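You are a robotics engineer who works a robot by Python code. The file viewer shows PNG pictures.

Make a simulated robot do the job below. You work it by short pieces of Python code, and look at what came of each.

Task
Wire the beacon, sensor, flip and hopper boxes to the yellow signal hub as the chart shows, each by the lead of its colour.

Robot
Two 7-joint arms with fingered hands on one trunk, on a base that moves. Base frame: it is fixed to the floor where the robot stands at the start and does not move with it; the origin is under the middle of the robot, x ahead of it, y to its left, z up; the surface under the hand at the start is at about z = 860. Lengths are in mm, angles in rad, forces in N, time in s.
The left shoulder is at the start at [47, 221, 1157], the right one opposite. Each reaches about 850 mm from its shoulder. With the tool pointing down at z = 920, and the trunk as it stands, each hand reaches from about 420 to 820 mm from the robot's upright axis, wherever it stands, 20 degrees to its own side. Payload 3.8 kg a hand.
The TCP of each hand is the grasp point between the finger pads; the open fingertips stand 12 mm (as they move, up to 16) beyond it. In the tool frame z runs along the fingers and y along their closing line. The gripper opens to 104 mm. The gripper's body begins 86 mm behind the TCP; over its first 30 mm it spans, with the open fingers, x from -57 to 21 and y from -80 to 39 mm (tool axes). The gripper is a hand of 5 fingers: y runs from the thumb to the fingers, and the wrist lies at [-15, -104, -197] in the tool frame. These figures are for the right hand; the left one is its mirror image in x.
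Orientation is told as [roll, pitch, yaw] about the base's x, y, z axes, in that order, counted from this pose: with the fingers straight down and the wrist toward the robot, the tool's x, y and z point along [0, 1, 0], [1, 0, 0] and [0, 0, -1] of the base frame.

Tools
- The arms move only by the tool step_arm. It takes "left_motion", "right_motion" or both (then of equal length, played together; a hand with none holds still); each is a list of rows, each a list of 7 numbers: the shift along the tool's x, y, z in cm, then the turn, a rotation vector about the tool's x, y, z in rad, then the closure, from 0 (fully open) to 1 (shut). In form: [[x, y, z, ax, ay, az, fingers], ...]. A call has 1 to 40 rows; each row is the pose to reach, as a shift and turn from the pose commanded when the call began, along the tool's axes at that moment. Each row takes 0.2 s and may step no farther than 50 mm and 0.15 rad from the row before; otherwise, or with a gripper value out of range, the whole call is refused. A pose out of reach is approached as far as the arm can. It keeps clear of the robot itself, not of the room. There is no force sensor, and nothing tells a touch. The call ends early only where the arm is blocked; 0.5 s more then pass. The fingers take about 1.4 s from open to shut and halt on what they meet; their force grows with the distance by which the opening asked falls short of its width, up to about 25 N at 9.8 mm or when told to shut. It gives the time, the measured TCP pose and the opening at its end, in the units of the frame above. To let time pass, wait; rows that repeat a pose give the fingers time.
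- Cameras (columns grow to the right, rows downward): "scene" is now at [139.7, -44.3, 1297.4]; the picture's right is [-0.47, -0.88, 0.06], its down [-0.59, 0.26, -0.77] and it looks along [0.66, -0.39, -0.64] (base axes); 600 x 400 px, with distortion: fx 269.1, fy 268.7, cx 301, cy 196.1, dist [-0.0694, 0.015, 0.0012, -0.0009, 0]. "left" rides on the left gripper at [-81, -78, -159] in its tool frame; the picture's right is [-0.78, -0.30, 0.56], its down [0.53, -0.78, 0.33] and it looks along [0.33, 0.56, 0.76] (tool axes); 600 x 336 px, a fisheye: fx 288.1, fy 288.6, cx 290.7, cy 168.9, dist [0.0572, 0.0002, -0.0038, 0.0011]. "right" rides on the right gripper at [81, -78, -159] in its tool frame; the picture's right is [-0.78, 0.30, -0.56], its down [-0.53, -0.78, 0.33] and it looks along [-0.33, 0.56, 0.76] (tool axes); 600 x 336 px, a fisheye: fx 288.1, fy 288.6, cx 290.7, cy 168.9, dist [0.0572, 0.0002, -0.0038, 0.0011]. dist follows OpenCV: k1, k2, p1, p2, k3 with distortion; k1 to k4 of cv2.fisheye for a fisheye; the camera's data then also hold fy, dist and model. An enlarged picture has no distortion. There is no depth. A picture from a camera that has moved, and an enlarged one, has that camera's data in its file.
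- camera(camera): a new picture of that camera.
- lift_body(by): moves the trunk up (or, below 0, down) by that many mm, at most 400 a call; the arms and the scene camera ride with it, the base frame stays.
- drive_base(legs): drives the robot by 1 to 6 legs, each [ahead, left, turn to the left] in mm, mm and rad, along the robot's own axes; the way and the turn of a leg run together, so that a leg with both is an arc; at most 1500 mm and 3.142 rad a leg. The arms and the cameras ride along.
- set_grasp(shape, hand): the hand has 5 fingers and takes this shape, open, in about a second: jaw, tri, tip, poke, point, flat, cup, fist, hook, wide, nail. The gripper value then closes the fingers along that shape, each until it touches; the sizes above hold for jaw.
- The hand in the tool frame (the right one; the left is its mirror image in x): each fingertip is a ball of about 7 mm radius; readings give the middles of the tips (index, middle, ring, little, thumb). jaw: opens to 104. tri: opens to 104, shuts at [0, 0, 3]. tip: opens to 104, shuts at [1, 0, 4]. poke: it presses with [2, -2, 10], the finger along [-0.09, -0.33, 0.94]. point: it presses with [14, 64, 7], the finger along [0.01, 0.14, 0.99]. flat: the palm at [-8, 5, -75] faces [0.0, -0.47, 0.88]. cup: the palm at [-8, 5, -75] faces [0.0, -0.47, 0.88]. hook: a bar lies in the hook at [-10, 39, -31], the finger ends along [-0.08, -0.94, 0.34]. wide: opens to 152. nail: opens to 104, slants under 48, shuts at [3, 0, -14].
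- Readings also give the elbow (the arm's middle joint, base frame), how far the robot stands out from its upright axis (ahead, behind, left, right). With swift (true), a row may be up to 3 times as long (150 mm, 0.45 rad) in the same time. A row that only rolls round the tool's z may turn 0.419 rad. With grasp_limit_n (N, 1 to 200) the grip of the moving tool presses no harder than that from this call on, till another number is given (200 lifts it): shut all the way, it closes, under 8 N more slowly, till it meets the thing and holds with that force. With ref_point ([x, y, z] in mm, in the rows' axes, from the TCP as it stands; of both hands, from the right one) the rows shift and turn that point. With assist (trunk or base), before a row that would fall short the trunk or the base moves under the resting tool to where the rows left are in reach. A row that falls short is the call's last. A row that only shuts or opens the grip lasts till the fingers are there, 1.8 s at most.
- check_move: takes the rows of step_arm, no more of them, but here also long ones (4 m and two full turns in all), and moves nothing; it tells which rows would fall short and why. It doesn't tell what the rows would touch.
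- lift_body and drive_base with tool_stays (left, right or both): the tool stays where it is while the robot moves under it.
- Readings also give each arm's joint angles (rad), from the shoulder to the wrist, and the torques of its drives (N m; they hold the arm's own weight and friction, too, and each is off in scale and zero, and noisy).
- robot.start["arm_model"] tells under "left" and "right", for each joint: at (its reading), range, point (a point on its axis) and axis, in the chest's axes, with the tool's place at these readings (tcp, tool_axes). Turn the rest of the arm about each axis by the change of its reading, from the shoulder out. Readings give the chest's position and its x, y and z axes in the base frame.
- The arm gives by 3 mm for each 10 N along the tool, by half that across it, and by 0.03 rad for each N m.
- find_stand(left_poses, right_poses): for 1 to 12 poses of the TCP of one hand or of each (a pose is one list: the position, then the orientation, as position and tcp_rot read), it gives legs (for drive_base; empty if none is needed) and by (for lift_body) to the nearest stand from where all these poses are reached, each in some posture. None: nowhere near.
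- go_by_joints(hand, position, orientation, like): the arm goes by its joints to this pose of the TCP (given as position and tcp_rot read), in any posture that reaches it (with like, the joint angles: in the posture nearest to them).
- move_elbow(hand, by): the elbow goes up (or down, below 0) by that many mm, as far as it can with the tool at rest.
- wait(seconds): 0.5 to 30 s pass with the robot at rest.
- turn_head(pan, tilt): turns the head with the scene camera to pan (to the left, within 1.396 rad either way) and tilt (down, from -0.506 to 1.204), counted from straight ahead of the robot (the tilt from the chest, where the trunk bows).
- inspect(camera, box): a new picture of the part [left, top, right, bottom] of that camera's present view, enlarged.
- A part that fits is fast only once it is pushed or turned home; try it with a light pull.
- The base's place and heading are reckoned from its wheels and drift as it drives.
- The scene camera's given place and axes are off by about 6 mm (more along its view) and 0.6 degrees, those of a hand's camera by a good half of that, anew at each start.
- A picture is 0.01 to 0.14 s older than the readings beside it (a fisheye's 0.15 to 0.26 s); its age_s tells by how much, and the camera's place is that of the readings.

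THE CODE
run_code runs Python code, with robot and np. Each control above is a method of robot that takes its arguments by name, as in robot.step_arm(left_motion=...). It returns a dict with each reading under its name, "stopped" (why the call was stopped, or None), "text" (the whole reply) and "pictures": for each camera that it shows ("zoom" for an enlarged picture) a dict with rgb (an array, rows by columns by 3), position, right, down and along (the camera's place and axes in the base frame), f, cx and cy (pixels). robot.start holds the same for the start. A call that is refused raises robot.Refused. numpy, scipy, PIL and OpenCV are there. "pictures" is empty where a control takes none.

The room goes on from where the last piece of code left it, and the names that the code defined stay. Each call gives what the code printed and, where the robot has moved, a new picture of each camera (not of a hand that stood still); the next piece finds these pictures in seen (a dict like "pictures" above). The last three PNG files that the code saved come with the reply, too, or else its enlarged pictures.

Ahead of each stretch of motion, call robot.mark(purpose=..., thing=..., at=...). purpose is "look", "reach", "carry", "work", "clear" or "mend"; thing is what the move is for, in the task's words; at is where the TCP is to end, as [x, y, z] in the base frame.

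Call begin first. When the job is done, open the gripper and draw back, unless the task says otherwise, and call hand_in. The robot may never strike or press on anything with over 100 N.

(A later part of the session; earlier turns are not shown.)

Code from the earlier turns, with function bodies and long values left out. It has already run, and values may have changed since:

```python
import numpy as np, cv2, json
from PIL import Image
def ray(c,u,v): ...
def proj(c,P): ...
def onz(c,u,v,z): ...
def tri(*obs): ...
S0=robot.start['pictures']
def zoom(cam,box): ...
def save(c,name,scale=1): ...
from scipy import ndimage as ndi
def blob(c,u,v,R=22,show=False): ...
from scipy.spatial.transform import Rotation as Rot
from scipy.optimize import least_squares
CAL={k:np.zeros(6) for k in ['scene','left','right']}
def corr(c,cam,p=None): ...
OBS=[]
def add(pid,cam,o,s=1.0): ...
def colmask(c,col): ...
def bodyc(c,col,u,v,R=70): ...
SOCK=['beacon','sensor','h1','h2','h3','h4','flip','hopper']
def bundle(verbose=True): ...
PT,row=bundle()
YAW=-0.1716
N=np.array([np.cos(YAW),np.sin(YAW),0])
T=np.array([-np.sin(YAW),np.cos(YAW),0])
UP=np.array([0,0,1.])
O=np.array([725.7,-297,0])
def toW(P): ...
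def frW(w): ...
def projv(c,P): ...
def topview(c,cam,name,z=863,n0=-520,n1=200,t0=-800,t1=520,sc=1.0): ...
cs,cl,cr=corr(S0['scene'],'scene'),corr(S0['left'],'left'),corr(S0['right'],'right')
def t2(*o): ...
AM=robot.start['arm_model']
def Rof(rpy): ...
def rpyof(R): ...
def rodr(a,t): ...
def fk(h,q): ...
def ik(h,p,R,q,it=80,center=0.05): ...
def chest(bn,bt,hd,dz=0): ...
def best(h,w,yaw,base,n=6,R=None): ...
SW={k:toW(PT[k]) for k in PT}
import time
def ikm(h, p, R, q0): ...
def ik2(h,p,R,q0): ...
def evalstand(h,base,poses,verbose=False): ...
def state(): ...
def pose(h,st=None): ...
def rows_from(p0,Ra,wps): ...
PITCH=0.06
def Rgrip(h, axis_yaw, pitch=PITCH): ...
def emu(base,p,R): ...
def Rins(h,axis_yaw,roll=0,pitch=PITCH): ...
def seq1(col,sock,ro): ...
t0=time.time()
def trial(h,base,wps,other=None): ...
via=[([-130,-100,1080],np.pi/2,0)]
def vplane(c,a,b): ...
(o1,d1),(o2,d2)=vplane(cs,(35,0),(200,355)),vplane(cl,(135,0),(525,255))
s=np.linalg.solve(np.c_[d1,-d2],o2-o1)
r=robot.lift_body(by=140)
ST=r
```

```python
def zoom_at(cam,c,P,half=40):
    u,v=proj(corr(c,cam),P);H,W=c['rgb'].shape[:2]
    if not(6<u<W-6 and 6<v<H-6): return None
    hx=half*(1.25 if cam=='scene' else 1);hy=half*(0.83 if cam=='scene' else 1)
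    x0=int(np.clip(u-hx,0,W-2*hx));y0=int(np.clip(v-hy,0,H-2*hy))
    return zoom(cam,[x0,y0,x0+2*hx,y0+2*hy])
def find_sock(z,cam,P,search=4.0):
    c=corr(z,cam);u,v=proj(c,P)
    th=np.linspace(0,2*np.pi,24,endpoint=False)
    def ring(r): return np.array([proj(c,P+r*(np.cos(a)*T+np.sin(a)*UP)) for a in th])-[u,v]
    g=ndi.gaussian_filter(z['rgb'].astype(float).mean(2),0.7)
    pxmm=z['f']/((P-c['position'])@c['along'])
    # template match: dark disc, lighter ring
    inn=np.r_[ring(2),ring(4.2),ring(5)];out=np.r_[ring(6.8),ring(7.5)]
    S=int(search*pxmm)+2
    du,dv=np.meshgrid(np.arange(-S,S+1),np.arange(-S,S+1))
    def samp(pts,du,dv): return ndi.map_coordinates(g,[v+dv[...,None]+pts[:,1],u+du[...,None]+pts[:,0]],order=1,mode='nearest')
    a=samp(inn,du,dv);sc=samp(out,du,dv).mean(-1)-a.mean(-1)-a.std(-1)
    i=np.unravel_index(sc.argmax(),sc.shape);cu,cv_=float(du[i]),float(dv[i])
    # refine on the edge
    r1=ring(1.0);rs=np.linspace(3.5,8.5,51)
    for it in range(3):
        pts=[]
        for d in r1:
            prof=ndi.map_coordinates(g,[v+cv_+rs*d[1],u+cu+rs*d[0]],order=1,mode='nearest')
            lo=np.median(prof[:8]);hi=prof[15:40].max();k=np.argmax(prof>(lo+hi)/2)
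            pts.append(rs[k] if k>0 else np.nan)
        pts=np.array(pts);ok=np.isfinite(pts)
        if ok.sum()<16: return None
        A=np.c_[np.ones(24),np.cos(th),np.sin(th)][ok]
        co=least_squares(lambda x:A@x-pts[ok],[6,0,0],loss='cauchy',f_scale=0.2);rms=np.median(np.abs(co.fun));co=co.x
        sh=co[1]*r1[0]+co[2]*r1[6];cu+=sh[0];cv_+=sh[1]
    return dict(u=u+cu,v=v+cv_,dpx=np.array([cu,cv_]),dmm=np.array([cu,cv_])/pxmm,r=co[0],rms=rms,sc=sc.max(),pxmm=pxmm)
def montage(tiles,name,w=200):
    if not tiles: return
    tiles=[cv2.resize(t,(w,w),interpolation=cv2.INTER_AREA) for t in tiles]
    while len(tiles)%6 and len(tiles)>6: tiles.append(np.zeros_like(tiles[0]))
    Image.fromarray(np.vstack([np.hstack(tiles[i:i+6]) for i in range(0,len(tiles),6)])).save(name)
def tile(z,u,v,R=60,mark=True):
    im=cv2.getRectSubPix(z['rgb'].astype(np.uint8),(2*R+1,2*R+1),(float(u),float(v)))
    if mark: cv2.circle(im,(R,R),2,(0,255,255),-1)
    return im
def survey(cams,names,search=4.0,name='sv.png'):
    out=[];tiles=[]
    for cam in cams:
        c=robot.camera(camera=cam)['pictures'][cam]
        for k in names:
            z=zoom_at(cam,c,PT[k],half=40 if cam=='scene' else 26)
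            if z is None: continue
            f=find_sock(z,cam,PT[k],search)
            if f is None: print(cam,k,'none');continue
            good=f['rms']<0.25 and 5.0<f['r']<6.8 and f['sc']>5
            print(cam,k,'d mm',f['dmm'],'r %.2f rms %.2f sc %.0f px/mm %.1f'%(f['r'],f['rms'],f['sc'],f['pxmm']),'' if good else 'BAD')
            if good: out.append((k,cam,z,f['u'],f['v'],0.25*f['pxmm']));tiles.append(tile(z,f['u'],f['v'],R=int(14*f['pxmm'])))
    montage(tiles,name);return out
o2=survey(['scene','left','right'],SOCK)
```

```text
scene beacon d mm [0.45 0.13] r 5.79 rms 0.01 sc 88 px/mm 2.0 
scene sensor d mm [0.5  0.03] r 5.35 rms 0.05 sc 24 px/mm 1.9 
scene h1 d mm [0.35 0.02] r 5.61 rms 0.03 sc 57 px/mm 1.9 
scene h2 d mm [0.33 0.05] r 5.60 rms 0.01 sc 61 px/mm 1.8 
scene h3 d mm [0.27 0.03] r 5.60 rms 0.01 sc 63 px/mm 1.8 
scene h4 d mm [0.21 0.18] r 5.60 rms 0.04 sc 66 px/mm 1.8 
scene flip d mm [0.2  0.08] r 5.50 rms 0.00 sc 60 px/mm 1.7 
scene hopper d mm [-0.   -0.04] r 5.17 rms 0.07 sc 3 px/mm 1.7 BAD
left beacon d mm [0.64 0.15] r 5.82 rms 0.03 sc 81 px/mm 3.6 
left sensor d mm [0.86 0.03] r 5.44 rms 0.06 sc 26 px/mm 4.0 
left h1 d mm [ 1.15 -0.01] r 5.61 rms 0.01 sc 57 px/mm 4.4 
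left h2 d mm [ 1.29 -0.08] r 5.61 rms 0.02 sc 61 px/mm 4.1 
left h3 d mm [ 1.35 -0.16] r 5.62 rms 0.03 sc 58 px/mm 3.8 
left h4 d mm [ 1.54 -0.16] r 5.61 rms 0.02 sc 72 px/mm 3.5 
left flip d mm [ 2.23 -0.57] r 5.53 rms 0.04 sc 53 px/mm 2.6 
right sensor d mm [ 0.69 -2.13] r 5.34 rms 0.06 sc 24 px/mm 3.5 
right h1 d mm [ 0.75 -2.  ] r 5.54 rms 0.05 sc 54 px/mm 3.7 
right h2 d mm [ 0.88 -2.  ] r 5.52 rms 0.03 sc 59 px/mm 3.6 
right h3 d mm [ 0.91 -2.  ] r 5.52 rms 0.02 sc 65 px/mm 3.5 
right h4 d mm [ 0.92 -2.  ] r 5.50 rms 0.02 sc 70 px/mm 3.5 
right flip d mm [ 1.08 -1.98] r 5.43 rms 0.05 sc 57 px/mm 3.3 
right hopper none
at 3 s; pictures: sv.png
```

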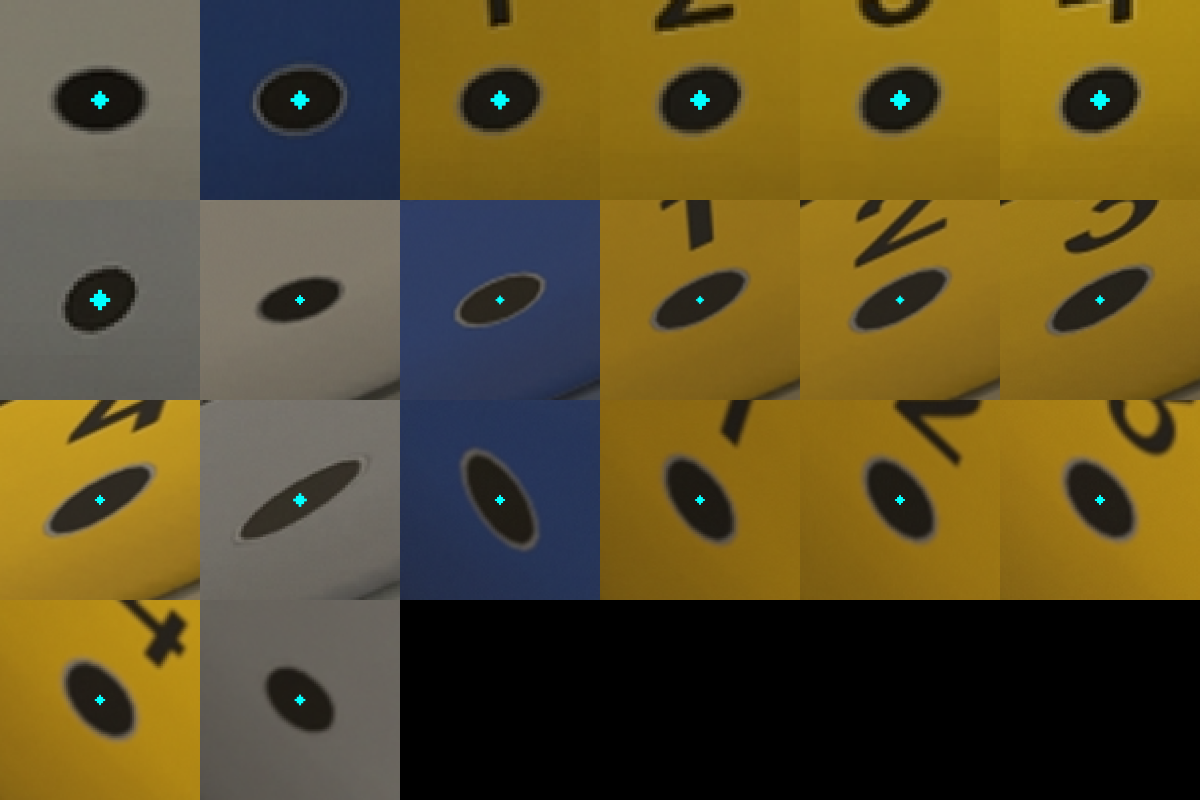

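```python
STAND=0
OB2=[dict(pid=o[0],cam=o[1],c=o[2],u=o[3],v=o[4],s=o[5],stand=0) for o in OBS]
def addobs(lst):
    for o in lst: OB2.append(dict(pid=o[0],cam=o[1],c=o[2],u=o[3],v=o[4],s=o[5],stand=STAND))
addobs(o2)
STP={0:np.array([O[0],O[1],YAW])}
SW={k:toW(PT[k]) for k in PT}
CAMS=['scene','left','right']
def shotkey(o): return (o['cam'],o['stand'],tuple(np.round(o['c']['position'],1)),tuple(np.round(o['c']['along'],4)))
def bundle(verbose=True):
    global O,N,T,YAW,SHOT
    ids=sorted({o['pid'] for o in OB2});stands=sorted({o['stand'] for o in OB2})
    shots=list(dict.fromkeys(shotkey(o) for o in OB2))
    for s in stands:
        if s not in STP: STP[s]=STP[max(STP)].copy()
    sc=np.array([1,1,1,1e-3,1e-3,1e-3])
    x0=np.r_[np.concatenate([CAL[k]/sc for k in CAMS]),np.concatenate([SW[p] for p in ids]),np.concatenate([STP[s]*[1,1,1e3] for s in stands]),np.zeros(6*len(shots)),[906,869]]
    iP=18;iS=iP+3*len(ids);iH=iS+3*len(stands)
    n=len(OB2)
    ci=np.array([CAMS.index(o['cam']) for o in OB2]);pi=np.array([ids.index(o['pid']) for o in OB2]);si=np.array([stands.index(o['stand']) for o in OB2]);hi=np.array([shots.index(shotkey(o)) for o in OB2])
    Rc=[];pc=[];dc=[];w=[]
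    for o in OB2:
        c=o['c'];R=np.c_[c['right'],c['down'],c['along']];U,_,Vt=np.linalg.svd(R);R=U@Vt
        Rc.append(R);pc.append(c['position']);dc.append(R.T@ray(c,o['u'],o['v'])[1])
        j=np.linalg.norm(ray(c,o['u']+1,o['v'])[1]-ray(c,o['u'],o['v'])[1]);w.append(1/(j*o['s']))
    Rc,pc,dc,w=map(np.array,(Rc,pc,dc,w))
    e1=np.cross(dc,[0,1,0]);e1/=np.linalg.norm(e1,axis=1)[:,None];e2=np.cross(dc,e1)
    def res(x):
        cp=x[:18].reshape(3,6);P=x[iP:iS].reshape(-1,3);S=x[iS:iH].reshape(-1,3);H=x[iH:-2].reshape(-1,6)
        p=(cp[ci]+H[hi])*sc;Pw=P[pi];a=S[si,2]*1e-3
        Pb=np.c_[S[si,0]+np.cos(a)*Pw[:,0]-np.sin(a)*Pw[:,1],S[si,1]+np.sin(a)*Pw[:,0]+np.cos(a)*Pw[:,1],Pw[:,2]]
        d=np.einsum('nji,nj->ni',Rc,Pb-pc)-p[:,:3];d=Rot.from_rotvec(-p[:,3:]).apply(d);d/=np.linalg.norm(d,axis=1)[:,None]
        r=[(d*e1).sum(1)*w,(d*e2).sum(1)*w,cp[0]/[3,3,5,6,6,6],cp[1]/[2,2,3,3.5,3.5,3.5],cp[2]/[2,2,3,3.5,3.5,3.5],(H/[.4,.4,.4,1.5,1.5,1.5]).ravel()]
        q=[P[ids.index('h2'),1]/0.01]
        for i,k in enumerate(ids):
            if k in SOCK: q+=[P[i,0]/(0.1 if k in('h1','h2','h3','h4') else 0.7),(P[i,2]-x[-2])/0.2]
            elif k[-1] in 'LR': q.append((P[i,2]-x[-1])/0.4)
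        q+=[(P[ids.index('h%d'%(i+1)),1]-P[ids.index('h%d'%(i+2)),1]-44)/0.2 for i in range(3)]
        return np.concatenate(r+[q])
    s=least_squares(res,x0,loss='soft_l1',x_scale='jac');x=s.x
    for i,k in enumerate(CAMS): CAL[k]=x[6*i:6*i+6]*sc
    for i,p in enumerate(ids): SW[p]=x[iP+3*i:iP+3*i+3].copy()
    for i,k in enumerate(stands): STP[k]=x[iS+3*i:iS+3*i+3]/[1,1,1e3]
    SHOT={k:x[iH+6*i:iH+6*i+6]*sc for i,k in enumerate(shots)}
    cur=STP[stands[-1]];O=np.array([cur[0],cur[1],0]);YAW=cur[2];N=np.array([np.cos(YAW),np.sin(YAW),0]);T=np.array([-np.sin(YAW),np.cos(YAW),0])
    for p in SW: PT[p]=frW(SW[p])
    if verbose:
        cov=np.linalg.pinv(s.jac.T@s.jac);sd=np.sqrt(np.diag(cov))
        print('cal\n',x[:18].reshape(3,6),'\nsd\n',sd[:18].reshape(3,6));print('stands',{k:np.round(v,4).tolist() for k,v in STP.items()},'sd',sd[iH-3:iH],'z',x[-2:],sd[-2:],'rms obs %.2f max %.1f'%(np.sqrt(np.mean(s.fun[:2*n]**2)),np.abs(s.fun[:2*n]).max()))
        print('shot rms',np.sqrt((x[iH:-2].reshape(-1,6)**2).mean(0)))
        if verbose>1: print({p:np.round(SW[p],1).tolist() for p in ids})
bundle(2)
CH_R=np.array(ST['chest axes']).T;CH_P=np.array(ST['chest position'])
via=[([-130,-100,1080],np.pi/2,0)]
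for base in [(-625,100,0.17,0),(-610,100,0.17,0),(-640,100,0.25,0),(-625,130,0.17,0),(-625,70,0.17,0),(-640,130,0.25,0)]:
    print(base,trial('right',base,via+seq1('red','h4',0)+seq1('purple','h2',0)+seq1('orange','h3',0)+seq1('green','h1',0),other=([420,280,1260],[0,0,0])))
```

```text
cal
 [[  0.99  -2.59   1.67  -6.1    0.56 -11.45]
 [ -0.12  -0.05   1.95   0.86  -4.06   1.65]
 [ -0.54   0.46  -1.63   0.91   0.86  -0.16]] 
sd
 [[1.88 2.3  2.16 3.19 2.72 2.16]
 [1.63 1.72 2.28 2.88 2.96 2.58]
 [1.73 1.62 2.27 2.7  2.4  2.25]]
stands {0: [725.9789, -295.9364, -0.1717]} sd [2.29 1.83 3.13] z [906.55 870.46] [2.59 2.47] rms obs 0.20 max 0.6
shot rms [0.05 0.05 0.11 0.83 0.55 0.18]
{'beacon': [-0.0, 308.4, 906.5], 'flip': [0.1, -212.3, 906.6], 'greenL': [-325.1, 128.6, 870.5], 'greenR': [-329.3, -532.2, 870.4], 'h1': [-0.0, 44.1, 906.5], 'h2': [0.0, 0.0, 906.6], 'h3': [0.0, -44.1, 906.6], 'h4': [-0.0, -88.1, 906.6], 'hopper': [-0.1, -352.5, 906.5], 'orangeL': [-274.0, 85.0, 870.5], 'orangeR': [-266.6, -575.2, 870.5], 'purpleL': [-233.5, 187.6, 870.4], 'purpleR': [-236.5, -473.4, 870.5], 'redL': [-109.9, 108.2, 870.5], 'redR': [-109.0, -552.5, 870.5], 'sensor': [-0.0, 168.2, 906.5]}
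(-625, 100, 0.17, 0) every row is in reach
(-610, 100, 0.17, 0) every row is in reach
(-640, 100, 0.25, 0) every row is in reach
(-625, 130, 0.17, 0) every row is in reach
(-625, 70, 0.17, 0) right : row 26, 27, 28 (row 26: the arm would meet the robot's body; short by 9.0 mm and 0.052 rad; another posture of the arm re
(-640, 130, 0.25, 0) every row is in reach
at 3 s; pictures: scene
```

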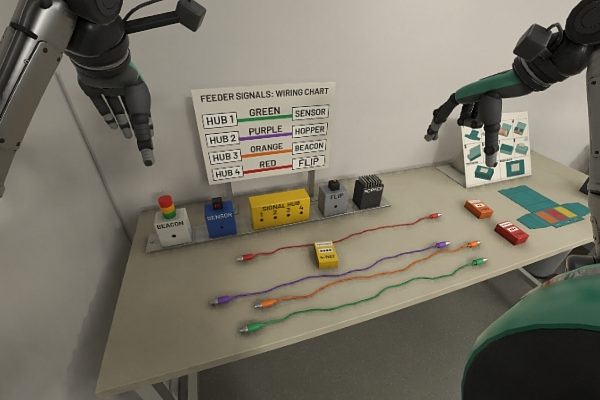

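```python
def drive_to(bn,bt,hd):
    x,y,h=ST['robot x, y, heading'];d=frW([bn,bt,0])[:2]-[x,y]
    a=d@[np.cos(h),np.sin(h)];l=d@[-np.sin(h),np.cos(h)]
    return float(a),float(l),float(YAW+hd-h) 
a,l,_=drive_to(-622,110,0.175);print(a,l,_)
r=robot.drive_base(legs=[[a,l,0]]);ST=r
print(r['text'])
STAND=1
o3=survey(['scene','left','right'],SOCK,search=9)
```

```text
130.6049100867524 -79.49645867298258 -0.0007118454813154727
t: 5.4
left_position: [671.9, -91.6, 1286.1]
left_tcp_rot: [0.001, 0.003, 0.006]
left_width: 104.0
left_shape: jaw
left_fingertips: [[-5.6, 57.8, 3.3], [11.7, 59.1, 4.0], [28.4, 59.7, -0.4], [42.9, 56.8, -18.9], [0.3, -58.5, 1.8]]
left_joint angles: [1.328, -0.044, -0.623, 1.421, 0.37, -1.979, 0.689]
left_joint torques: [16.92, -2.44, 6.6, 2.24, -0.16, 0.33, -0.01]
left_elbow: [431.8, 111.7, 1253.1]
right_position: [471.9, -568.4, 1271.1]
right_tcp_rot: [0.002, 0.002, 0.006]
right_width: 102.1
right_shape: tri
right_fingertips: [[8.2, 58.3, 3.5], [-9.5, 59.7, 4.7], [-25.4, -7.4, -54.5], [-36.0, -7.7, -60.7], [0.0, -60.2, 1.9]]
right_joint angles: [0.29, 1.044, 0.733, 1.96, 1.197, -2.009, 0.019]
right_joint torques: [7.15, 12.69, 4.9, 2.54, -0.05, 0.82, 0.05]
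right_elbow: [201.8, -564.0, 1186.2]
trunk travel left (down, up): [-374.0, 82.0]
robot x, y, heading: [127.2, -79.9, 0.007]
stands out: [619.0, 379.0, 360.0, 553.0]
chest position: [105.9, -79.8, 1304.1]
chest axes: [[0.9998, 0.0036, -0.0197], [-0.0036, 1.0, 0.0002], [0.0197, -0.0002, 0.9998]]
head pan, tilt: [-0.489, 0.578]
scene beacon d mm [ 0.38 -1.23] r 5.79 rms 0.01 sc 85 px/mm 2.3 
scene sensor d mm [ 0.27 -1.37] r 5.38 rms 0.02 sc 26 px/mm 2.2 
scene h1 d mm [ 0.16 -1.22] r 5.60 rms 0.02 sc 61 px/mm 2.2 
scene h2 d mm [-0.01 -1.35] r 5.59 rms 0.03 sc 67 px/mm 2.1 
scene h3 d mm [-0.06 -1.31] r 5.58 rms 0.05 sc 70 px/mm 2.1 
scene h4 d mm [-0.04 -1.44] r 5.58 rms 0.02 sc 75 px/mm 2.1 
scene flip d mm [-0.19 -1.4 ] r 5.50 rms 0.03 sc 59 px/mm 2.0 
scene hopper d mm [ 9.54 -9.5 ] r 6.30 rms 0.53 sc 4 px/mm 1.9 BAD
left beacon d mm [-0.2   0.12] r 5.85 rms 0.05 sc 60 px/mm 3.9 
left sensor d mm [0.24 0.15] r 5.36 rms 0.14 sc 16 px/mm 4.4 
left h1 d mm [0.71 0.3 ] r 5.65 rms 0.05 sc 47 px/mm 4.9 
left h2 d mm [0.94 0.27] r 5.64 rms 0.05 sc 50 px/mm 4.8 
left h3 d mm [1.11 0.22] r 5.64 rms 0.05 sc 51 px/mm 4.5 
left h4 d mm [1.38 0.16] r 5.66 rms 0.06 sc 57 px/mm 4.1 
left flip d mm [2.41 0.06] r 5.55 rms 0.05 sc 34 px/mm 3.5 
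right sensor d mm [-1.56 -0.48] r 5.24 rms 0.14 sc 19 px/mm 3.1 
right h1 d mm [-1.6  -0.44] r 5.52 rms 0.03 sc 52 px/mm 3.9 
right h2 d mm [-1.33 -0.33] r 5.53 rms 0.05 sc 58 px/mm 4.2 
right h3 d mm [-1.27 -0.27] r 5.53 rms 0.04 sc 67 px/mm 4.2 
right h4 d mm [-1.21 -0.26] r 5.50 rms 0.01 sc 72 px/mm 4.1 
right flip d mm [-1.13 -0.14] r 5.46 rms 0.04 sc 54 px/mm 3.9 
right hopper d mm [-5.25 -7.93] r 4.89 rms 0.58 sc 4 px/mm 3.7 BAD
at 5 s; pictures: scene, right, left, sv.png
```

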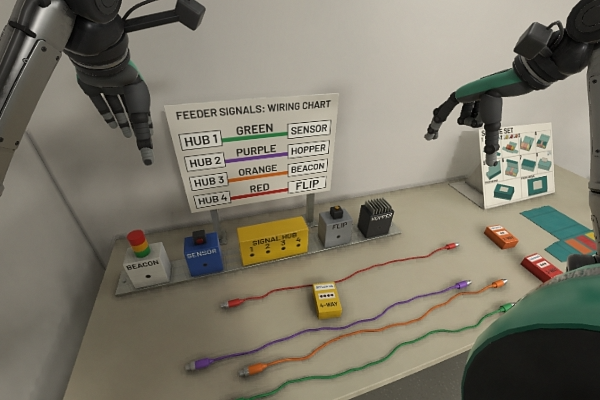

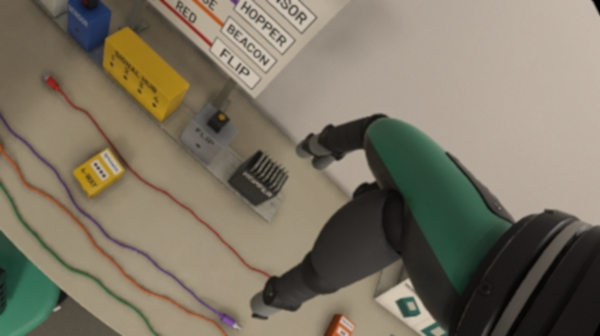

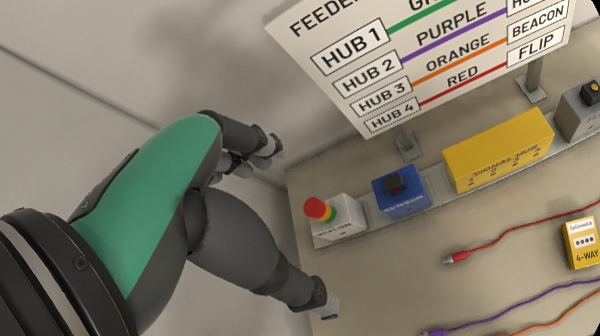

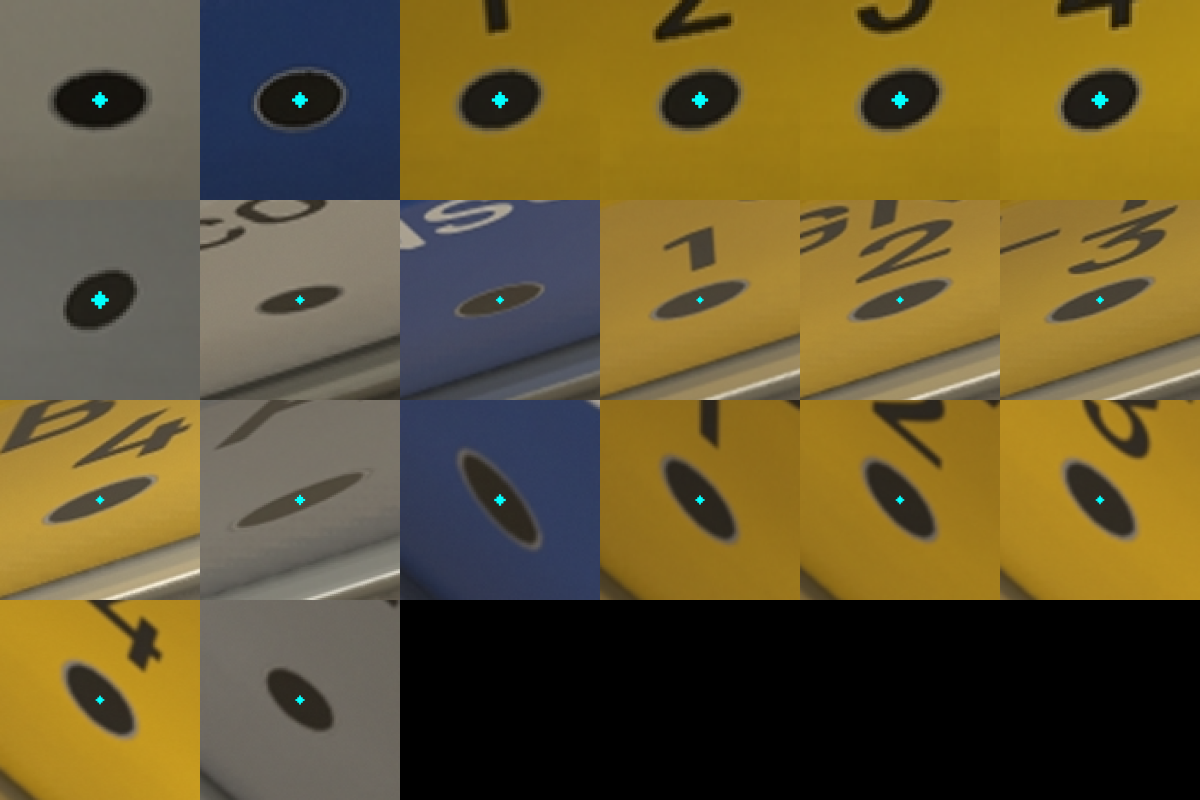

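```python
addobs(o3);bundle()
CAMP={'left':np.array([-81,-78,-159.]),'right':np.array([81,-78,-159.])}
def camrel(h):
    c=S0[h];p,R=pose(h,robot.start);return R.T@(c['position']-p),R.T@np.c_[c['right'],c['down'],c['along']]
CR={h:camrel(h) for h in ['left','right']}
def camat(h,p,R):
    c=dict(S0[h]);c['position']=p+R@CR[h][0];c['right'],c['down'],c['along']=(R@CR[h][1]).T;return c
def chestnow(): return np.array(ST['chest position']),np.array(ST['chest axes']).T
cp,cR=chestnow()
for yaw,pit,rol in [(-0.6,-0.4,0),(-0.8,-0.4,0),(-0.8,-0.3,-0.2),(-1.0,-0.3,0),(-0.6,-0.3,-0.3),(-0.4,-0.3,-0.4)]:
    R=Rof([rol,pit,YAW+yaw]);C=frW([-200,315,1085]);p=C-R@CR['left'][0];c=camat('left',p,R)
    print((yaw,pit,rol),'tcp',toW(p),'wrist',toW(p+R@[15,-104,-197]),'finger',toW(p+R@[0,60,4]),'thumb',toW(p+R@[0,-60,4]),'px',proj(c,PT['h1']),proj(c,PT['h4']),proj(c,frW([-100,0,906])))
```

```text
cal
 [[  0.75  -3.76   1.42  -7.     0.44 -11.05]
 [  0.2    0.55   2.02   3.23  -5.95   0.51]
 [ -0.09   0.04  -1.56   1.04   1.46   0.45]] 
sd
 [[1.82 2.23 2.15 2.98 2.68 2.11]
 [1.6  1.75 2.24 3.2  2.71 2.31]
 [1.65 1.56 2.25 2.65 2.3  2.27]]
stands {0: [726.9617, -296.0465, -0.172], 1: [726.7871, -295.6775, -0.1723]} sd [2.23 1.79 3.01] z [906.97 870.8 ] [2.61 2.51] rms obs 0.20 max 0.6
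shot rms [0.08 0.05 0.18 0.86 0.5  0.3 ]
(-0.6, -0.4, 0) tcp [-45.15 303.94 969.33] wrist [-179.06  413.72 1110.28] finger [  1.74 271.86 989.01] thumb [-89.48 334.26 942.28] px [438.64  54.85] [469.99   2.69] [526.38  27.35]
(-0.8, -0.4, 0) tcp [-50.44 273.4  969.33] wrist [-159.86  407.6  1110.28] finger [-10.85 232.64 989.01] thumb [-87.86 311.92 942.28] px [391.41  80.14] [416.73  27.1 ] [472.42  44.06]
(-0.8, -0.3, -0.2) tcp [-80.14 256.48 944.69] wrist [-149.88  405.56 1095.56] finger [-39.97 213.97 958.68] thumb [-119.84  296.21  923.21] px [340.74  81.98] [372.37  33.78] [423.91  57.03]
(-1.0, -0.3, 0) tcp [-68.29 254.79 956.53] wrist [-140.8   395.49 1114.  ] finger [-36.68 205.57 970.44] thumb [-98.62 302.03 934.98] px [331.    85.57] [350.08  31.37] [405.41  41.38]
(-0.6, -0.3, -0.3) tcp [-79.78 266.56 941.2 ] wrist [-165.64  413.2  1086.02] finger [-32.21 232.58 955.28] thumb [-126.83  297.31  919.81] px [372.87  77.82] [412.92  35.44] [460.37  68.28]
(-0.4, -0.3, -0.4) tcp [-78.89 274.99 939.37] wrist [-182.94  417.27 1076.4 ] finger [-25.69 250.81 953.58] thumb [-131.29  295.45  918.12] px [407.36  84.71] [454.8  49.6] [496.41  91.39]
at 5 s; pictures: none, as the robot has not moved
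```

```python
RW=Rof([-0.03,-0.43,YAW-0.73]);C=frW([-240,320,1078]);pW=C-RW@CR['left'][0];c=camat('left',pW,RW)
print('tcp',toW(pW),'px',proj(c,PT['h1']),proj(c,PT['h4']),proj(c,frW([-100,0,906])))
qn=np.array(ST['left_joint angles'])
print('fk check',cp+cR@fk('left',qn)[0],ST['left_position'])
def ikfix(h,p,R,q0,j,val):
    rng=AM[h]['rng']
    def f(q):
        pp,RR,_,_=fk(h,q);return np.r_[pp-p,300*Rot.from_matrix(RR@R.T).as_rotvec(),100*(q[j]-val)]
    s=least_squares(f,np.clip(q0,rng[:,0]+1e-3,rng[:,1]-1e-3),bounds=(rng[:,0],rng[:,1]),max_nfev=100);return s.x,np.linalg.norm(s.fun)<0.5
for val in [-0.5,-0.2,0.1,0.4]:
    q,ok=ikfix('left',cR.T@(pW-cp),cR.T@RW,[0.3,0.1,val,1.6,0.3,-1,0.3],2,val)
    print(val,ok,q,'elbow',toW(cp+cR@fk('left',q)[2][3]))
    if val==-0.2: qW=q
for s in np.linspace(0,1,7):
    p,R,pts,_=fk('left',qn+(qW-qn)*s);print('tcp',toW(cp+cR@p),'finger',toW(cp+cR@(p+R@[28,60,0])),'wrist',toW(cp+cR@pts[5]),'elbow',toW(cp+cR@pts[3]))
```

```text
tcp [-87.85 282.48 964.34] px [381.27  80.76] [412.73  31.6 ] [458.61  49.45]
fk check [ 672.04  -91.68 1286.75] [671.9, -91.6, 1286.1]
-0.5 True [ 0.48  0.47 -0.5   1.5   1.27 -0.81 -0.72] elbow [-528.97  474.87 1077.27]
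-0.2 True [ 0.39  0.22 -0.2   1.5   1.05 -1.04 -0.84] elbow [-530.7   410.63 1046.69]
0.1 True [ 0.37 -0.08  0.1   1.5   0.8  -1.26 -1.02] elbow [-518.56  332.15 1040.27]
0.4 True [ 0.44 -0.36  0.4   1.5   0.54 -1.42 -1.23] elbow [-495.19  263.61 1062.36]
tcp [ -88.92  191.59 1286.75] finger [ -34.75  229.66 1286.68] wrist [-194.22  188.19 1484.08] elbow [-360.23  351.64 1251.29]
tcp [ -77.32  195.06 1225.24] finger [ -14.9   216.6  1220.46] wrist [-167.43  229.56 1427.06] elbow [-372.9   364.15 1207.67]
tcp [ -71.43  200.66 1166.75] finger [  -5.69  206.62 1161.63] wrist [-151.27  270.09 1363.84] elbow [-392.75  375.5  1166.25]
tcp [ -69.83  210.15 1111.73] finger [  -3.91  203.98 1110.89] wrist [-146.85  309.33 1296.86] elbow [-419.29  385.71 1128.33]
tcp [ -71.75  225.59 1060.05] finger [  -7.29  212.06 1066.82] wrist [-154.64  346.91 1228.73] elbow [-451.8   394.89 1095.11]
tcp [ -77.35  249.13 1011.14] finger [ -15.13  232.84 1026.87] wrist [-174.51  382.54 1162.15] elbow [-489.31  403.15 1067.62]
tcp [-87.85 282.5  964.33] finger [-28.29 266.75 988.58] wrist [-205.7   416.07 1099.67] elbow [-530.7   410.63 1046.69]
at 5 s; pictures: none, as the robot has not moved
```

```python
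from scipy.spatial.transform import Slerp
CMD={};GR={'left':0.0,'right':0.0}
def resync(*hs):
    for h in hs: CMD[h]=pose(h)
def plan(h,wps,v=40.,w=0.12,ramp=3,vend=None):
    # wps: (position,R,grip); corners are rounded; returns poses, one per row
    P=[CMD[h][0]]+[np.array(x[0],float) for x in wps];Rs=[CMD[h][1]]+[x[1] for x in wps];G=[GR[h]]+[x[2] for x in wps]
    Ra=Rs[0];X=np.array([np.r_[p,Rot.from_matrix(R@Ra.T).as_rotvec(),g] for p,R,g in zip(P,Rs,G)])
    for _ in range(4):
        if len(X)<3:break
        Y=[X[0]]
        for i in range(len(X)-1):
            if i>0:Y.append(.75*X[i]+.25*X[i+1])
            if i<len(X)-2:Y.append(.25*X[i]+.75*X[i+1])
        X=np.array(Y+[X[-1]])
    d=np.diff(X,axis=0);c=np.maximum.reduce([np.linalg.norm(d[:,:3],axis=1)/v,np.linalg.norm(d[:,3:6],axis=1)/w,np.abs(d[:,6])/0.14])+1e-9
    s=np.r_[0,np.cumsum(c)];L=s[-1]
    n=1
    while True:
        prof=np.minimum(1,np.minimum(np.arange(1,n+1),np.arange(n,0,-1))/ramp)
        if prof.sum()>=L:break
        n+=1
    ss=np.cumsum(prof)/prof.sum()*L
    Xs=np.array([np.interp(ss,s,X[:,k]) for k in range(7)]).T
    return [(x[:3],Rot.from_rotvec(x[3:6]).as_matrix()@Ra,x[6]) for x in Xs]
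def play(plans,check=True,**kw):
    global ST
    n=max(len(p) for p in plans.values())
    plans={h:p+[p[-1]]*(n-len(p)) for h,p in plans.items()}
    args={h+'_motion':rows_from(*CMD[h],p) for h,p in plans.items()}
    if check:
        t=robot.check_move(**args)['text']
        if 'fall short' in t: print('NOT MOVED:',t);return None
    r=robot.step_arm(**args,**kw);ST=r
    for h,p in plans.items():
        CMD[h]=(p[-1][0].copy(),p[-1][1]);GR[h]=p[-1][2];pm,Rm=pose(h)
        print(h,'rows',n,'at W',toW(pm),'err W',np.array([N,T,UP])@(pm-CMD[h][0]),'rot err',np.round(np.array([N,T,UP])@Rot.from_matrix(Rm@CMD[h][1].T).as_rotvec(),4).tolist(),'width',r[h+'_width'],'elbow',toW(r[h+'_elbow']))
        print('   q',np.array(r[h+'_joint angles']),'tq',np.array(r[h+'_joint torques']))
    if r['stopped']: print('STOPPED',r['stopped']);print(r['text'])
    return r
def go(h,wps,v=40.,w=0.12,ramp=3,**kw): return play({h:plan(h,wps,v,w,ramp)},**kw)
def mark(purpose,thing,at): robot.mark(purpose=purpose,thing=thing,at=[float(x) for x in at])
qW,ok=ikfix('left',cR.T@(pW-cp),cR.T@RW,qW,2,0.0)
mark('clear','left hand out of the right arm\'s way, facing the signal hub',pW)
r=robot.go_by_joints(hand='left',position=[float(x) for x in pW],orientation=[float(x) for x in rpyof(RW)],like=[float(x) for x in qW]);ST=r
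print(r['stopped'],toW(r['left_position']),r['left_joint angles'],toW(r['left_elbow']))
resync('left','right')
Rp=Rgrip('right',YAW+np.pi/2)
hov=frW([SW['redL'][0],SW['redL'][1]-2,935])
mark('reach','red lead, hub-end plug',PT['redL'])
r=go('right',[(frW([-115,80,1060]),Rp,0.5),(hov,Rp,0.62)])
print(r['right_fingertips'])
```

```text
None [-87.62 282.44 962.5 ] [0.368, 0.113, -0.093, 1.499, 0.969, -1.115, -0.908] [-529.83  380.76 1041.9 ]
right rows 17 at W [-110.07  107.6   933.5 ] err W [-0.16  1.3  -1.5 ] rot err [0.0, 0.003, -0.0017] width 40.1 elbow [-385.45 -200.28 1095.5 ]
   q [ 0.62  0.52 -0.91  1.77  0.24 -1.39  1.1 ] tq [11.92  1.26  6.89  6.14 -0.77  0.49  0.06]
[[8.5, 27.0, 4.4], [-8.8, 27.6, 4.0], [-25.4, -7.4, -54.5], [-36.5, -8.5, -61.6], [-0.5, -28.0, 2.8]]
at 12 s; pictures: scene, right, left
```

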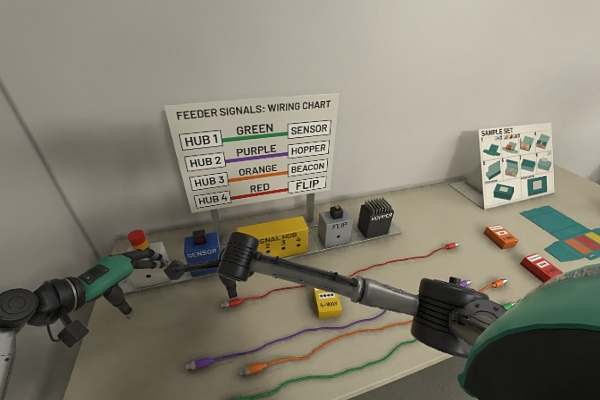

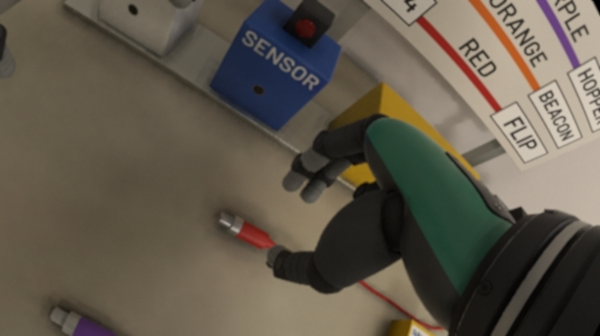

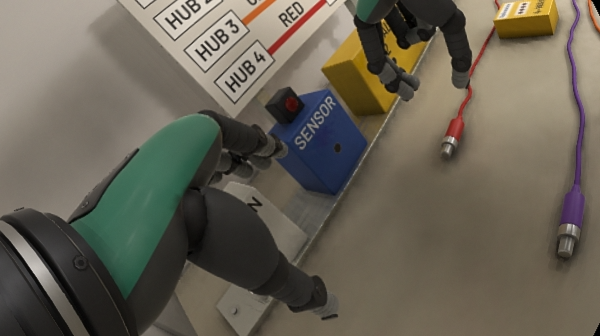

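```python
o4=survey(['left','right'],['beacon','sensor'])
addobs(o4);bundle()
# plug model: s measured from the middle of the coloured body toward the tip
MODEL=[(33,4.3),(32.3,5),(21,5),(21,8),(13,8),(-13,8),(-13,5),(-23,3)]
def circ(P,a,s,r,n=48):
    e1=np.cross(a,UP);e1/=np.linalg.norm(e1);e2=np.cross(a,e1);th=np.linspace(0,2*np.pi,n,endpoint=False)
    return P+s*a+r*(np.cos(th)[:,None]*e1+np.sin(th)[:,None]*e2)
def ccor(z,cam):
    k=(cam,STAND,tuple(np.round(z['position'],1)),tuple(np.round(z['along'],4)))
    return corr(z,cam,CAL[cam]+SHOT.get(k,0))
def overlay(z,cam,P,a,sc=1.0,crop=None,extra=()):
    c=ccor(z,cam);im=cv2.resize(z['rgb'].astype(np.uint8),None,fx=sc,fy=sc,interpolation=cv2.INTER_CUBIC)
    for s,r in MODEL:
        u,v=projv(c,circ(P,a,s,r))
        for x,y in zip(u,v): cv2.circle(im,(int(round((x+.5)*sc-.5)),int(round((y+.5)*sc-.5))),1,(0,255,255),-1)
    for Q in extra:
        u,v=projv(c,circ(Q,N,0,5.5))
        for x,y in zip(u,v): cv2.circle(im,(int(round((x+.5)*sc-.5)),int(round((y+.5)*sc-.5))),1,(255,0,255),-1)
    return im
def shots(cams,P,half={'scene':40,'left':45,'right':55}):
    out={}
    for cam in cams:
        c=robot.camera(camera=cam)['pictures'][cam];z=zoom_at(cam,c,P,half[cam])
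        if z is not None: out[cam]=z
    return out
def side(ims,name):
    H=max(i.shape[0] for i in ims);Image.fromarray(np.hstack([np.pad(i,((0,H-i.shape[0]),(0,0),(0,0))) for i in ims])).save(name)
zz=shots(['right','left'],PT['redL']+5*T,{'right':42,'left':35})
side([overlay(z,cam,PT['redL'],T) for cam,z in zz.items()],'ov.png')
side([z['rgb'].astype(np.uint8) for cam,z in zz.items()],'raw.png')
```

```text
left beacon d mm [-2.61 -3.51] r 5.61 rms 0.53 sc 0 px/mm 8.0 BAD
left sensor d mm [ 0.51 -2.56] r 5.55 rms 0.04 sc 39 px/mm 6.9 
right beacon d mm [ 5.37 -0.19] r 5.72 rms 0.05 sc 48 px/mm 9.0 
right sensor d mm [ 5.01 -0.22] r 5.54 rms 0.04 sc 12 px/mm 8.7 
cal
 [[ 0.47 -2.28  1.14 -4.96  2.25 -8.94]
 [ 0.11  0.89  1.26  4.2  -4.61  2.67]
 [-3.04  1.28 -3.29  1.15  4.14  2.73]] 
sd
 [[1.74 2.11 1.71 2.54 2.21 1.85]
 [1.57 1.68 1.69 2.79 2.33 2.54]
 [1.86 1.48 1.72 2.48 2.23 2.08]]
stands {0: [724.1985, -296.025, -0.1745], 1: [724.8182, -296.1591, -0.1752]} sd [1.32 1.58 2.85] z [909.13 872.36] [1.77 1.86] rms obs 0.21 max 0.6
shot rms [0.24 0.06 0.23 0.91 0.85 0.43]
at 12 s; pictures: sv.png, ov.png, raw.png
```

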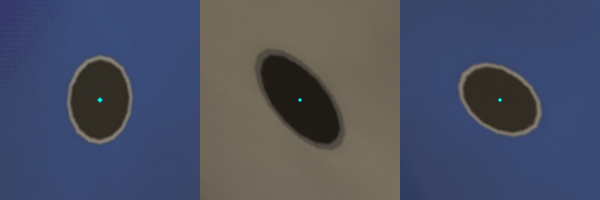

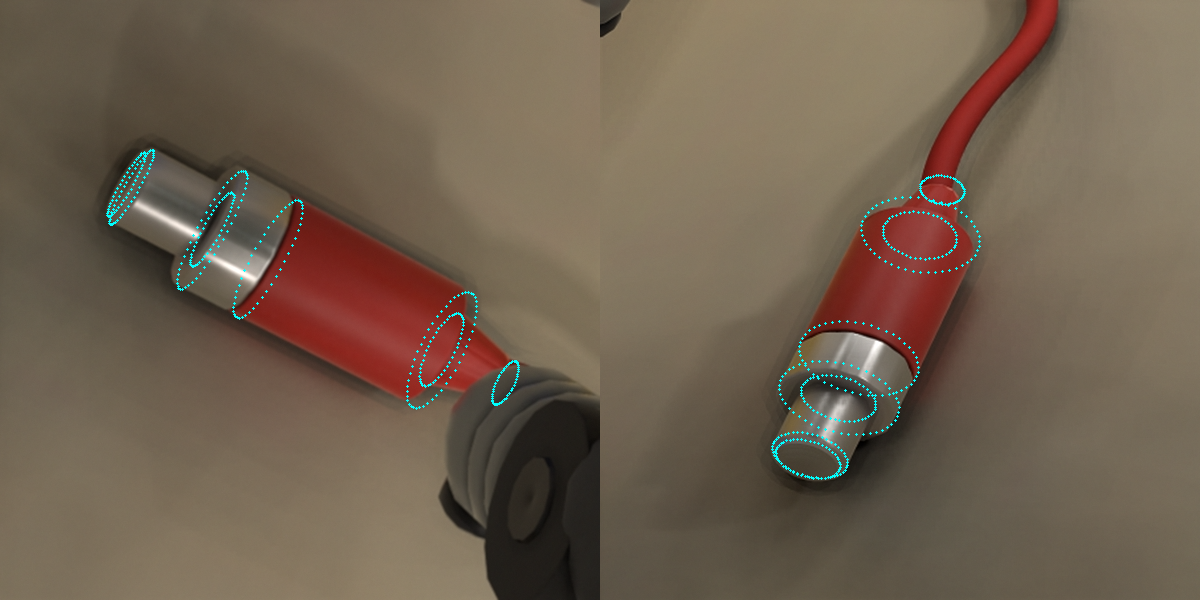

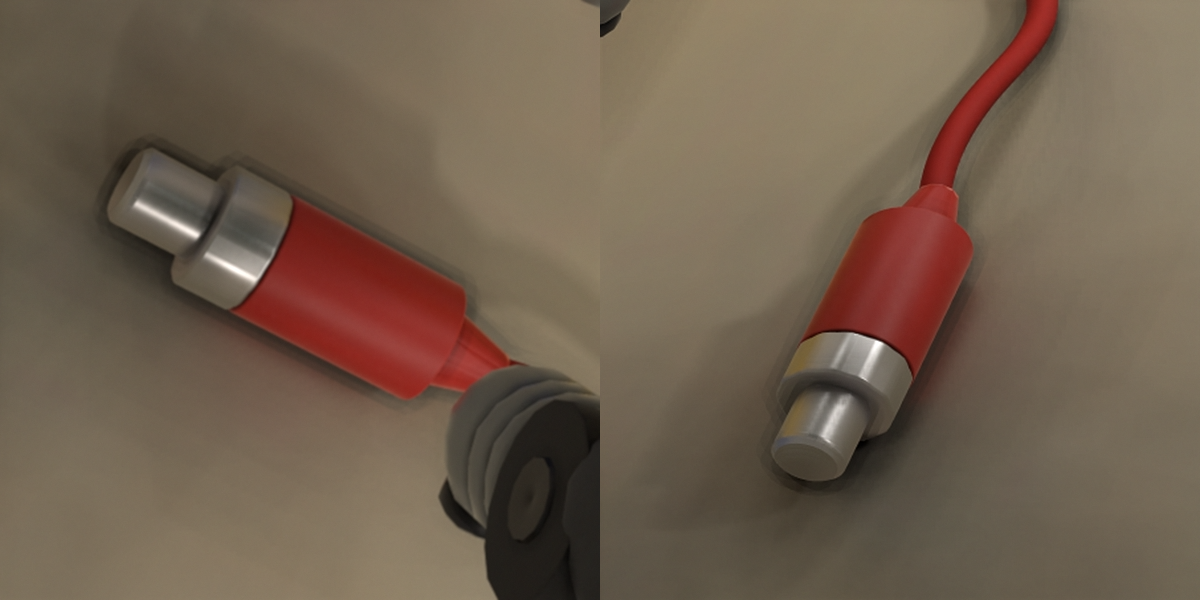

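```python
def tips(h,st=None):
    st=ST if st is None else st
    p,R=pose(h,st);return [p+R@np.array(f) for f in st[h+'_fingertips']]
def tipov(z,cam,h,sc=1.0):
    c=ccor(z,cam);im=z['rgb'].astype(np.uint8).copy()
    for i in (0,1,4):
        Q=tips(h)[i];d=Q-c['position'];d/=np.linalg.norm(d)
        u,v=projv(c,circ(Q,d,0,7,36))
        for x,y in zip(u,v): cv2.circle(im,(int(round(x)),int(round(y))),1,(0,255,255),-1)
    return im
pR,RR=pose('right')
zt=shots(['right','left'],pR,{'right':62,'left':50})
side([tipov(z,cam,'right') for cam,z in zt.items()],'ov.png')
```

```text
at 12 s; pictures: ov.png
```

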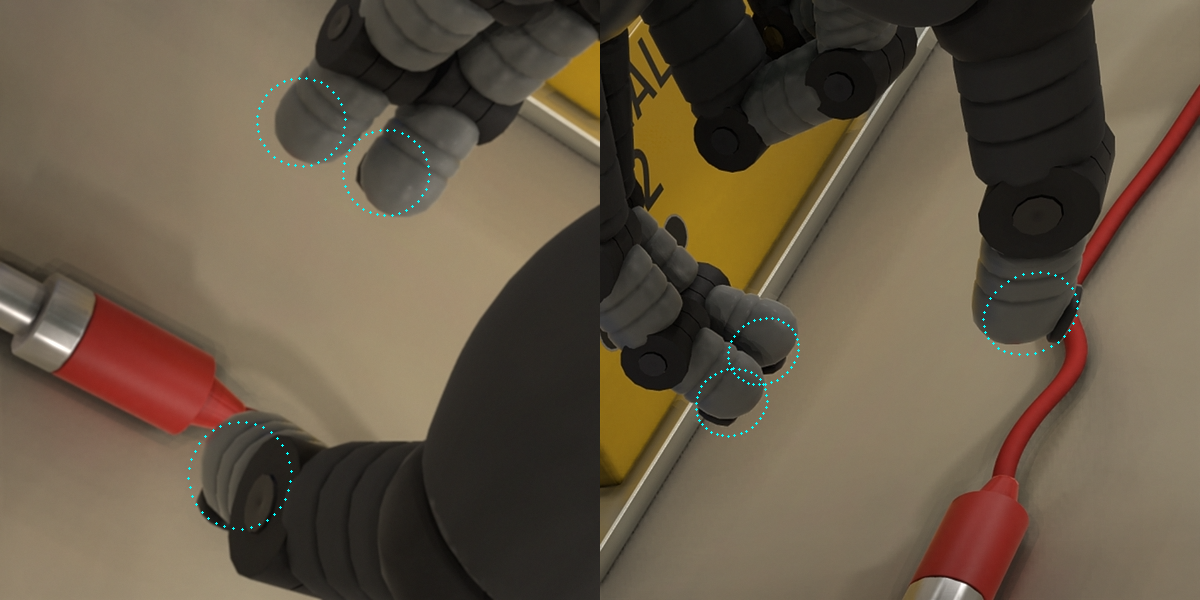

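```python
SHAPE=dict(rb=8.0,rc=8.0,rt=5.0,sb0=-13.0,sb1=13.0,sc=21.0,st=33.0,ch=0.9)
def contour(c,P,a,S,parts=None):
    # 3D sample points with a tangent: silhouettes and rims seen from camera c
    e=c['position']-P;ea=e@a;ep=e-ea*a;D=np.linalg.norm(ep);e1=ep/D;e2=np.cross(a,e1);pts=[];tan=[];lab=[]
    for nm,s0,s1,r,n in [('body',S['sb0']+1.5,S['sb1']-1.5,S['rb'],14),('collar',S['sb1']+1.5,S['sc']-2,S['rc'],4),('tip',S['sc']+3.5,S['st']-2,S['rt'],8)]:
        ph=np.arccos(r/D)
        for sg in (1,-1):
            for s in np.linspace(s0,s1,n): pts.append(P+s*a+r*(np.cos(ph)*e1+sg*np.sin(ph)*e2));tan.append(a);lab.append(nm)
    def arc(nm,s,r,t0,t1,n):
        for t in np.linspace(t0,t1,n): pts.append(P+s*a+r*(np.cos(t)*e1+np.sin(t)*e2));tan.append(-np.sin(t)*e1+np.cos(t)*e2);lab.append(nm)
    arc('seam',S['sb1'],S['rb'],-1.2,1.2,16)
    if ea>S['st']: arc('end',S['st']-S['ch']*.5,S['rt']-S['ch']*.4,np.pi-1.0,np.pi+1.0,10)
    else: arc('end',S['st']-S['ch']*.5,S['rt']-S['ch']*.4,-1.0,1.0,10)
    if ea>S['sb0']+20:
        arc('rear',S['sb0'],S['rb'],0.75,1.3,4);arc('rear',S['sb0'],S['rb'],-1.3,-0.75,4)
    pts,tan,lab=np.array(pts),np.array(tan),np.array(lab)
    if parts: m=np.isin(lab,parts);pts,tan,lab=pts[m],tan[m],lab[m]
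    return pts,tan,lab
def dirof(yaw,el): return np.array([np.cos(el)*np.cos(yaw),np.cos(el)*np.sin(yaw),np.sin(el)])
def fitplug(zs,P,a,prior=None,shape=False,ranges=(3.0,1.5,0.8,0.5),parts=None,verbose=True):
    # prior: function (P,a)->residuals
    S=dict(SHAPE);keys=['rb','rc','rt','sb0','st'] if shape else []
    x=np.r_[P,np.arctan2(a[1],a[0]),np.arcsin(a[2]),[S[k] for k in keys]];x00=x.copy()
    cs_={cam:ccor(z,cam) for cam,z in zs.items()}
    lab_={cam:ndi.gaussian_filter(cv2.cvtColor(z['rgb'].astype(np.uint8),cv2.COLOR_RGB2LAB).astype(float)*[0.7,1,1],(1.0,1.0,0)) for cam,z in zs.items()}
    def un(x):
        S2=dict(S);S2.update(zip(keys,x[5:]));return x[:3],dirof(x[3],x[4]),S2
    for rg in ranges:
        M={}
        for cam,c in cs_.items():
            pts,tan,lab=contour(c,*un(x),parts);uv=np.array(projv(c,pts)).T;t=np.array(projv(c,pts+0.1*tan)).T-uv
            nr=np.c_[-t[:,1],t[:,0]];nr/=np.linalg.norm(nr,axis=1)[:,None]+1e-12
            k=c['f']/((x[:3]-c['position'])@c['along']);ss=np.arange(-rg*k-1,rg*k+1.01,0.25)
            g=uv[:,None]+ss[None,:,None]*nr[:,None]
            prof=np.stack([ndi.map_coordinates(lab_[cam][...,i],[g[...,1],g[...,0]],order=1,mode='nearest') for i in range(3)],-1)
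            gr=np.linalg.norm(prof[:,8:]-prof[:,:-8],axis=2);sm=ss[4:-4]
            j=(gr*np.exp(-0.5*(sm/(rg*k*1.2))**2)).argmax(1);st_=gr.max(1)
            H,W=lab_[cam].shape[:2]
            ok=(st_>2.5)&(j>0)&(j<len(sm)-1)&(uv[:,0]>3)&(uv[:,0]<W-4)&(uv[:,1]>3)&(uv[:,1]<H-4)
            M[cam]=(uv+sm[j][:,None]*nr,nr,ok*np.minimum(st_/8,1),k,lab)
        def res(x):
            r=[]
            for cam,c in cs_.items():
                pts=contour(c,*un(x),parts)[0];m,nr,w,k,_=M[cam]
                if len(pts)!=len(m): r.append(np.zeros(len(m)));continue
                r.append(((np.array(projv(c,pts)).T-m)*nr).sum(1)/k/0.12*w)
            r=np.concatenate(r);r=np.sign(r)*np.sqrt(np.log1p(r*r))
            r=np.r_[r,(x[:5]-x00[:5])/[8,8,8,.3,.3]]
            if prior: r=np.r_[r,prior(x[:3],dirof(x[3],x[4]))]
            return r
        s=least_squares(res,x,x_scale=np.r_[1,1,1,.05,.05,np.ones(len(keys))],diff_step=None,max_nfev=40);x=s.x
    P,a,S2=un(x)
    if verbose:
        i=0
        for cam in cs_:
            n=len(M[cam][0]);rr=s.fun[i:i+n];i+=n;ok=M[cam][2]>0;print(cam,'inliers',int((ok&(np.abs(rr)<1.1)).sum()),'of',n,end='; ')
        print('W',toW(P),'yaw-YAW %.3f el %.3f'%(x[3]-YAW,x[4]),{k:round(S2[k],2) for k in keys})
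    return P,a,S2
def setmodel():
    global MODEL
    S=SHAPE;MODEL=[(S['st'],S['rt']-S['ch']),(S['st']-S['ch'],S['rt']),(S['sc'],S['rc']-.5),(S['sb1'],S['rb']),(S['sb0'],S['rb'])]
P,a,S2=fitplug(zz,PT['redL'],T,shape=True)
P,a,S2=fitplug(zz,P,a,shape=True)
SHAPE.update(S2);setmodel()
side([overlay(z,cam,P,a) for cam,z in zz.items()],'ov.png')
print(SW['redL'])
```

```text
right inliers 86 of 86; left inliers 83 of 86; W [-108.57  109.43  871.68] yaw-YAW 1.577 el 0.011 {'rb': np.float64(7.97), 'rc': np.float64(7.93), 'rt': np.float64(5.0), 'sb0': np.float64(-13.19), 'st': np.float64(31.93)}
right inliers 86 of 86; left inliers 81 of 86; W [-108.57  109.42  871.68] yaw-YAW 1.577 el 0.010 {'rb': np.float64(7.97), 'rc': np.float64(7.94), 'rt': np.float64(5.0), 'sb0': np.float64(-13.18), 'st': np.float64(31.94)}
[-109.1   107.87  872.39]
at 12 s; pictures: ov.png
```

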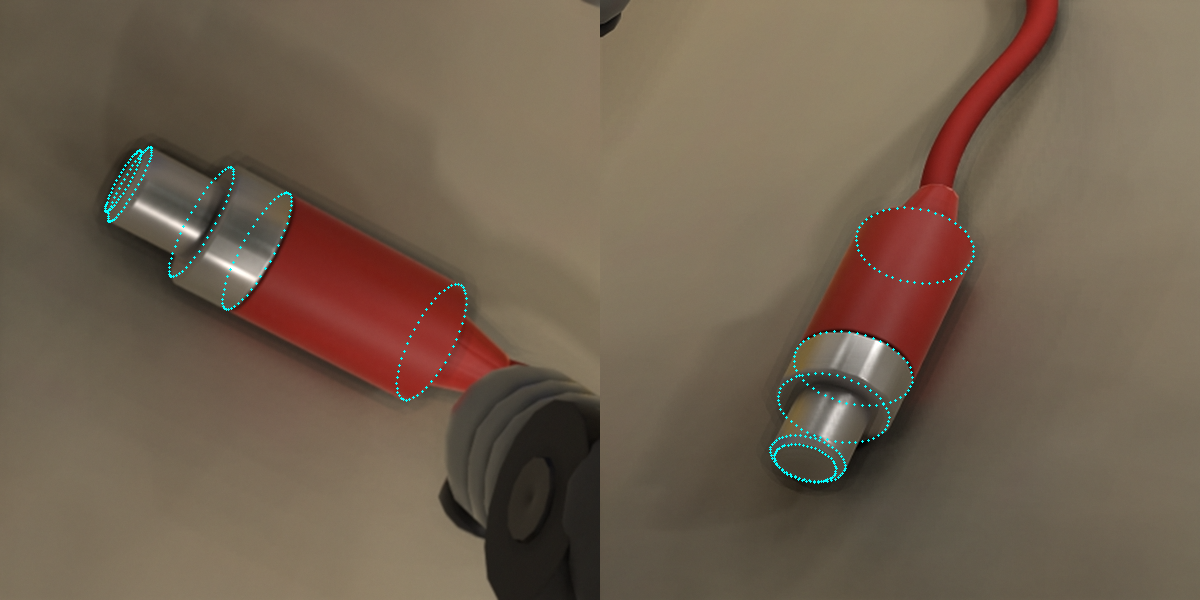

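```python
SHAPE.update(rb=8.0,rc=7.95,rt=5.0,sb0=-13.1,st=32.0);setmodel()
PL=(P,a)
err=pose('right')[0]-CMD['right'][0]
tgt=P-0.5*a;tgt[2]=874.3
Rp=Rgrip('right',np.arctan2(a[1],a[0]))
mark('reach','red lead, hub-end plug',tgt)
r=go('right',[(tgt-err,Rp,0.68)],v=20)
print(toW(tgt),r['right_fingertips'],[toW(t) for t in tips('right')])
zt=shots(['right','left'],pose('right')[0],{'right':55,'left':45})
side([tipov(z,cam,'right') for cam,z in zt.items()],'ov.png')
```

```text
right rows 5 at W [-107.69  107.43  872.9 ] err W [ 0.7 -0.2 -2.9] rot err [-0.0, 0.003, -0.0046] width 33.4 elbow [-396.94 -191.37 1082.1 ]
   q [ 0.56  0.48 -0.95  1.65  0.17 -1.24  1.13] tq [12.45 -0.16  6.16  5.98 -0.79  0.57  0.02]
[-108.56  108.92  874.3 ] [[9.2, 23.6, 4.1], [-9.2, 24.6, 4.7], [-25.3, -7.5, -55.8], [-36.5, -8.5, -61.6], [-0.2, -25.0, 3.2]] [array([-84.12, 116.89, 869.29]), array([-83.1 ,  98.56, 867.58]), array([-115.  ,   78.82,  927.1 ]), array([-115.97,   67.29,  932.23]), array([-132.7 ,  107.39,  869.77])]
at 13 s; pictures: scene, right, ov.png
```

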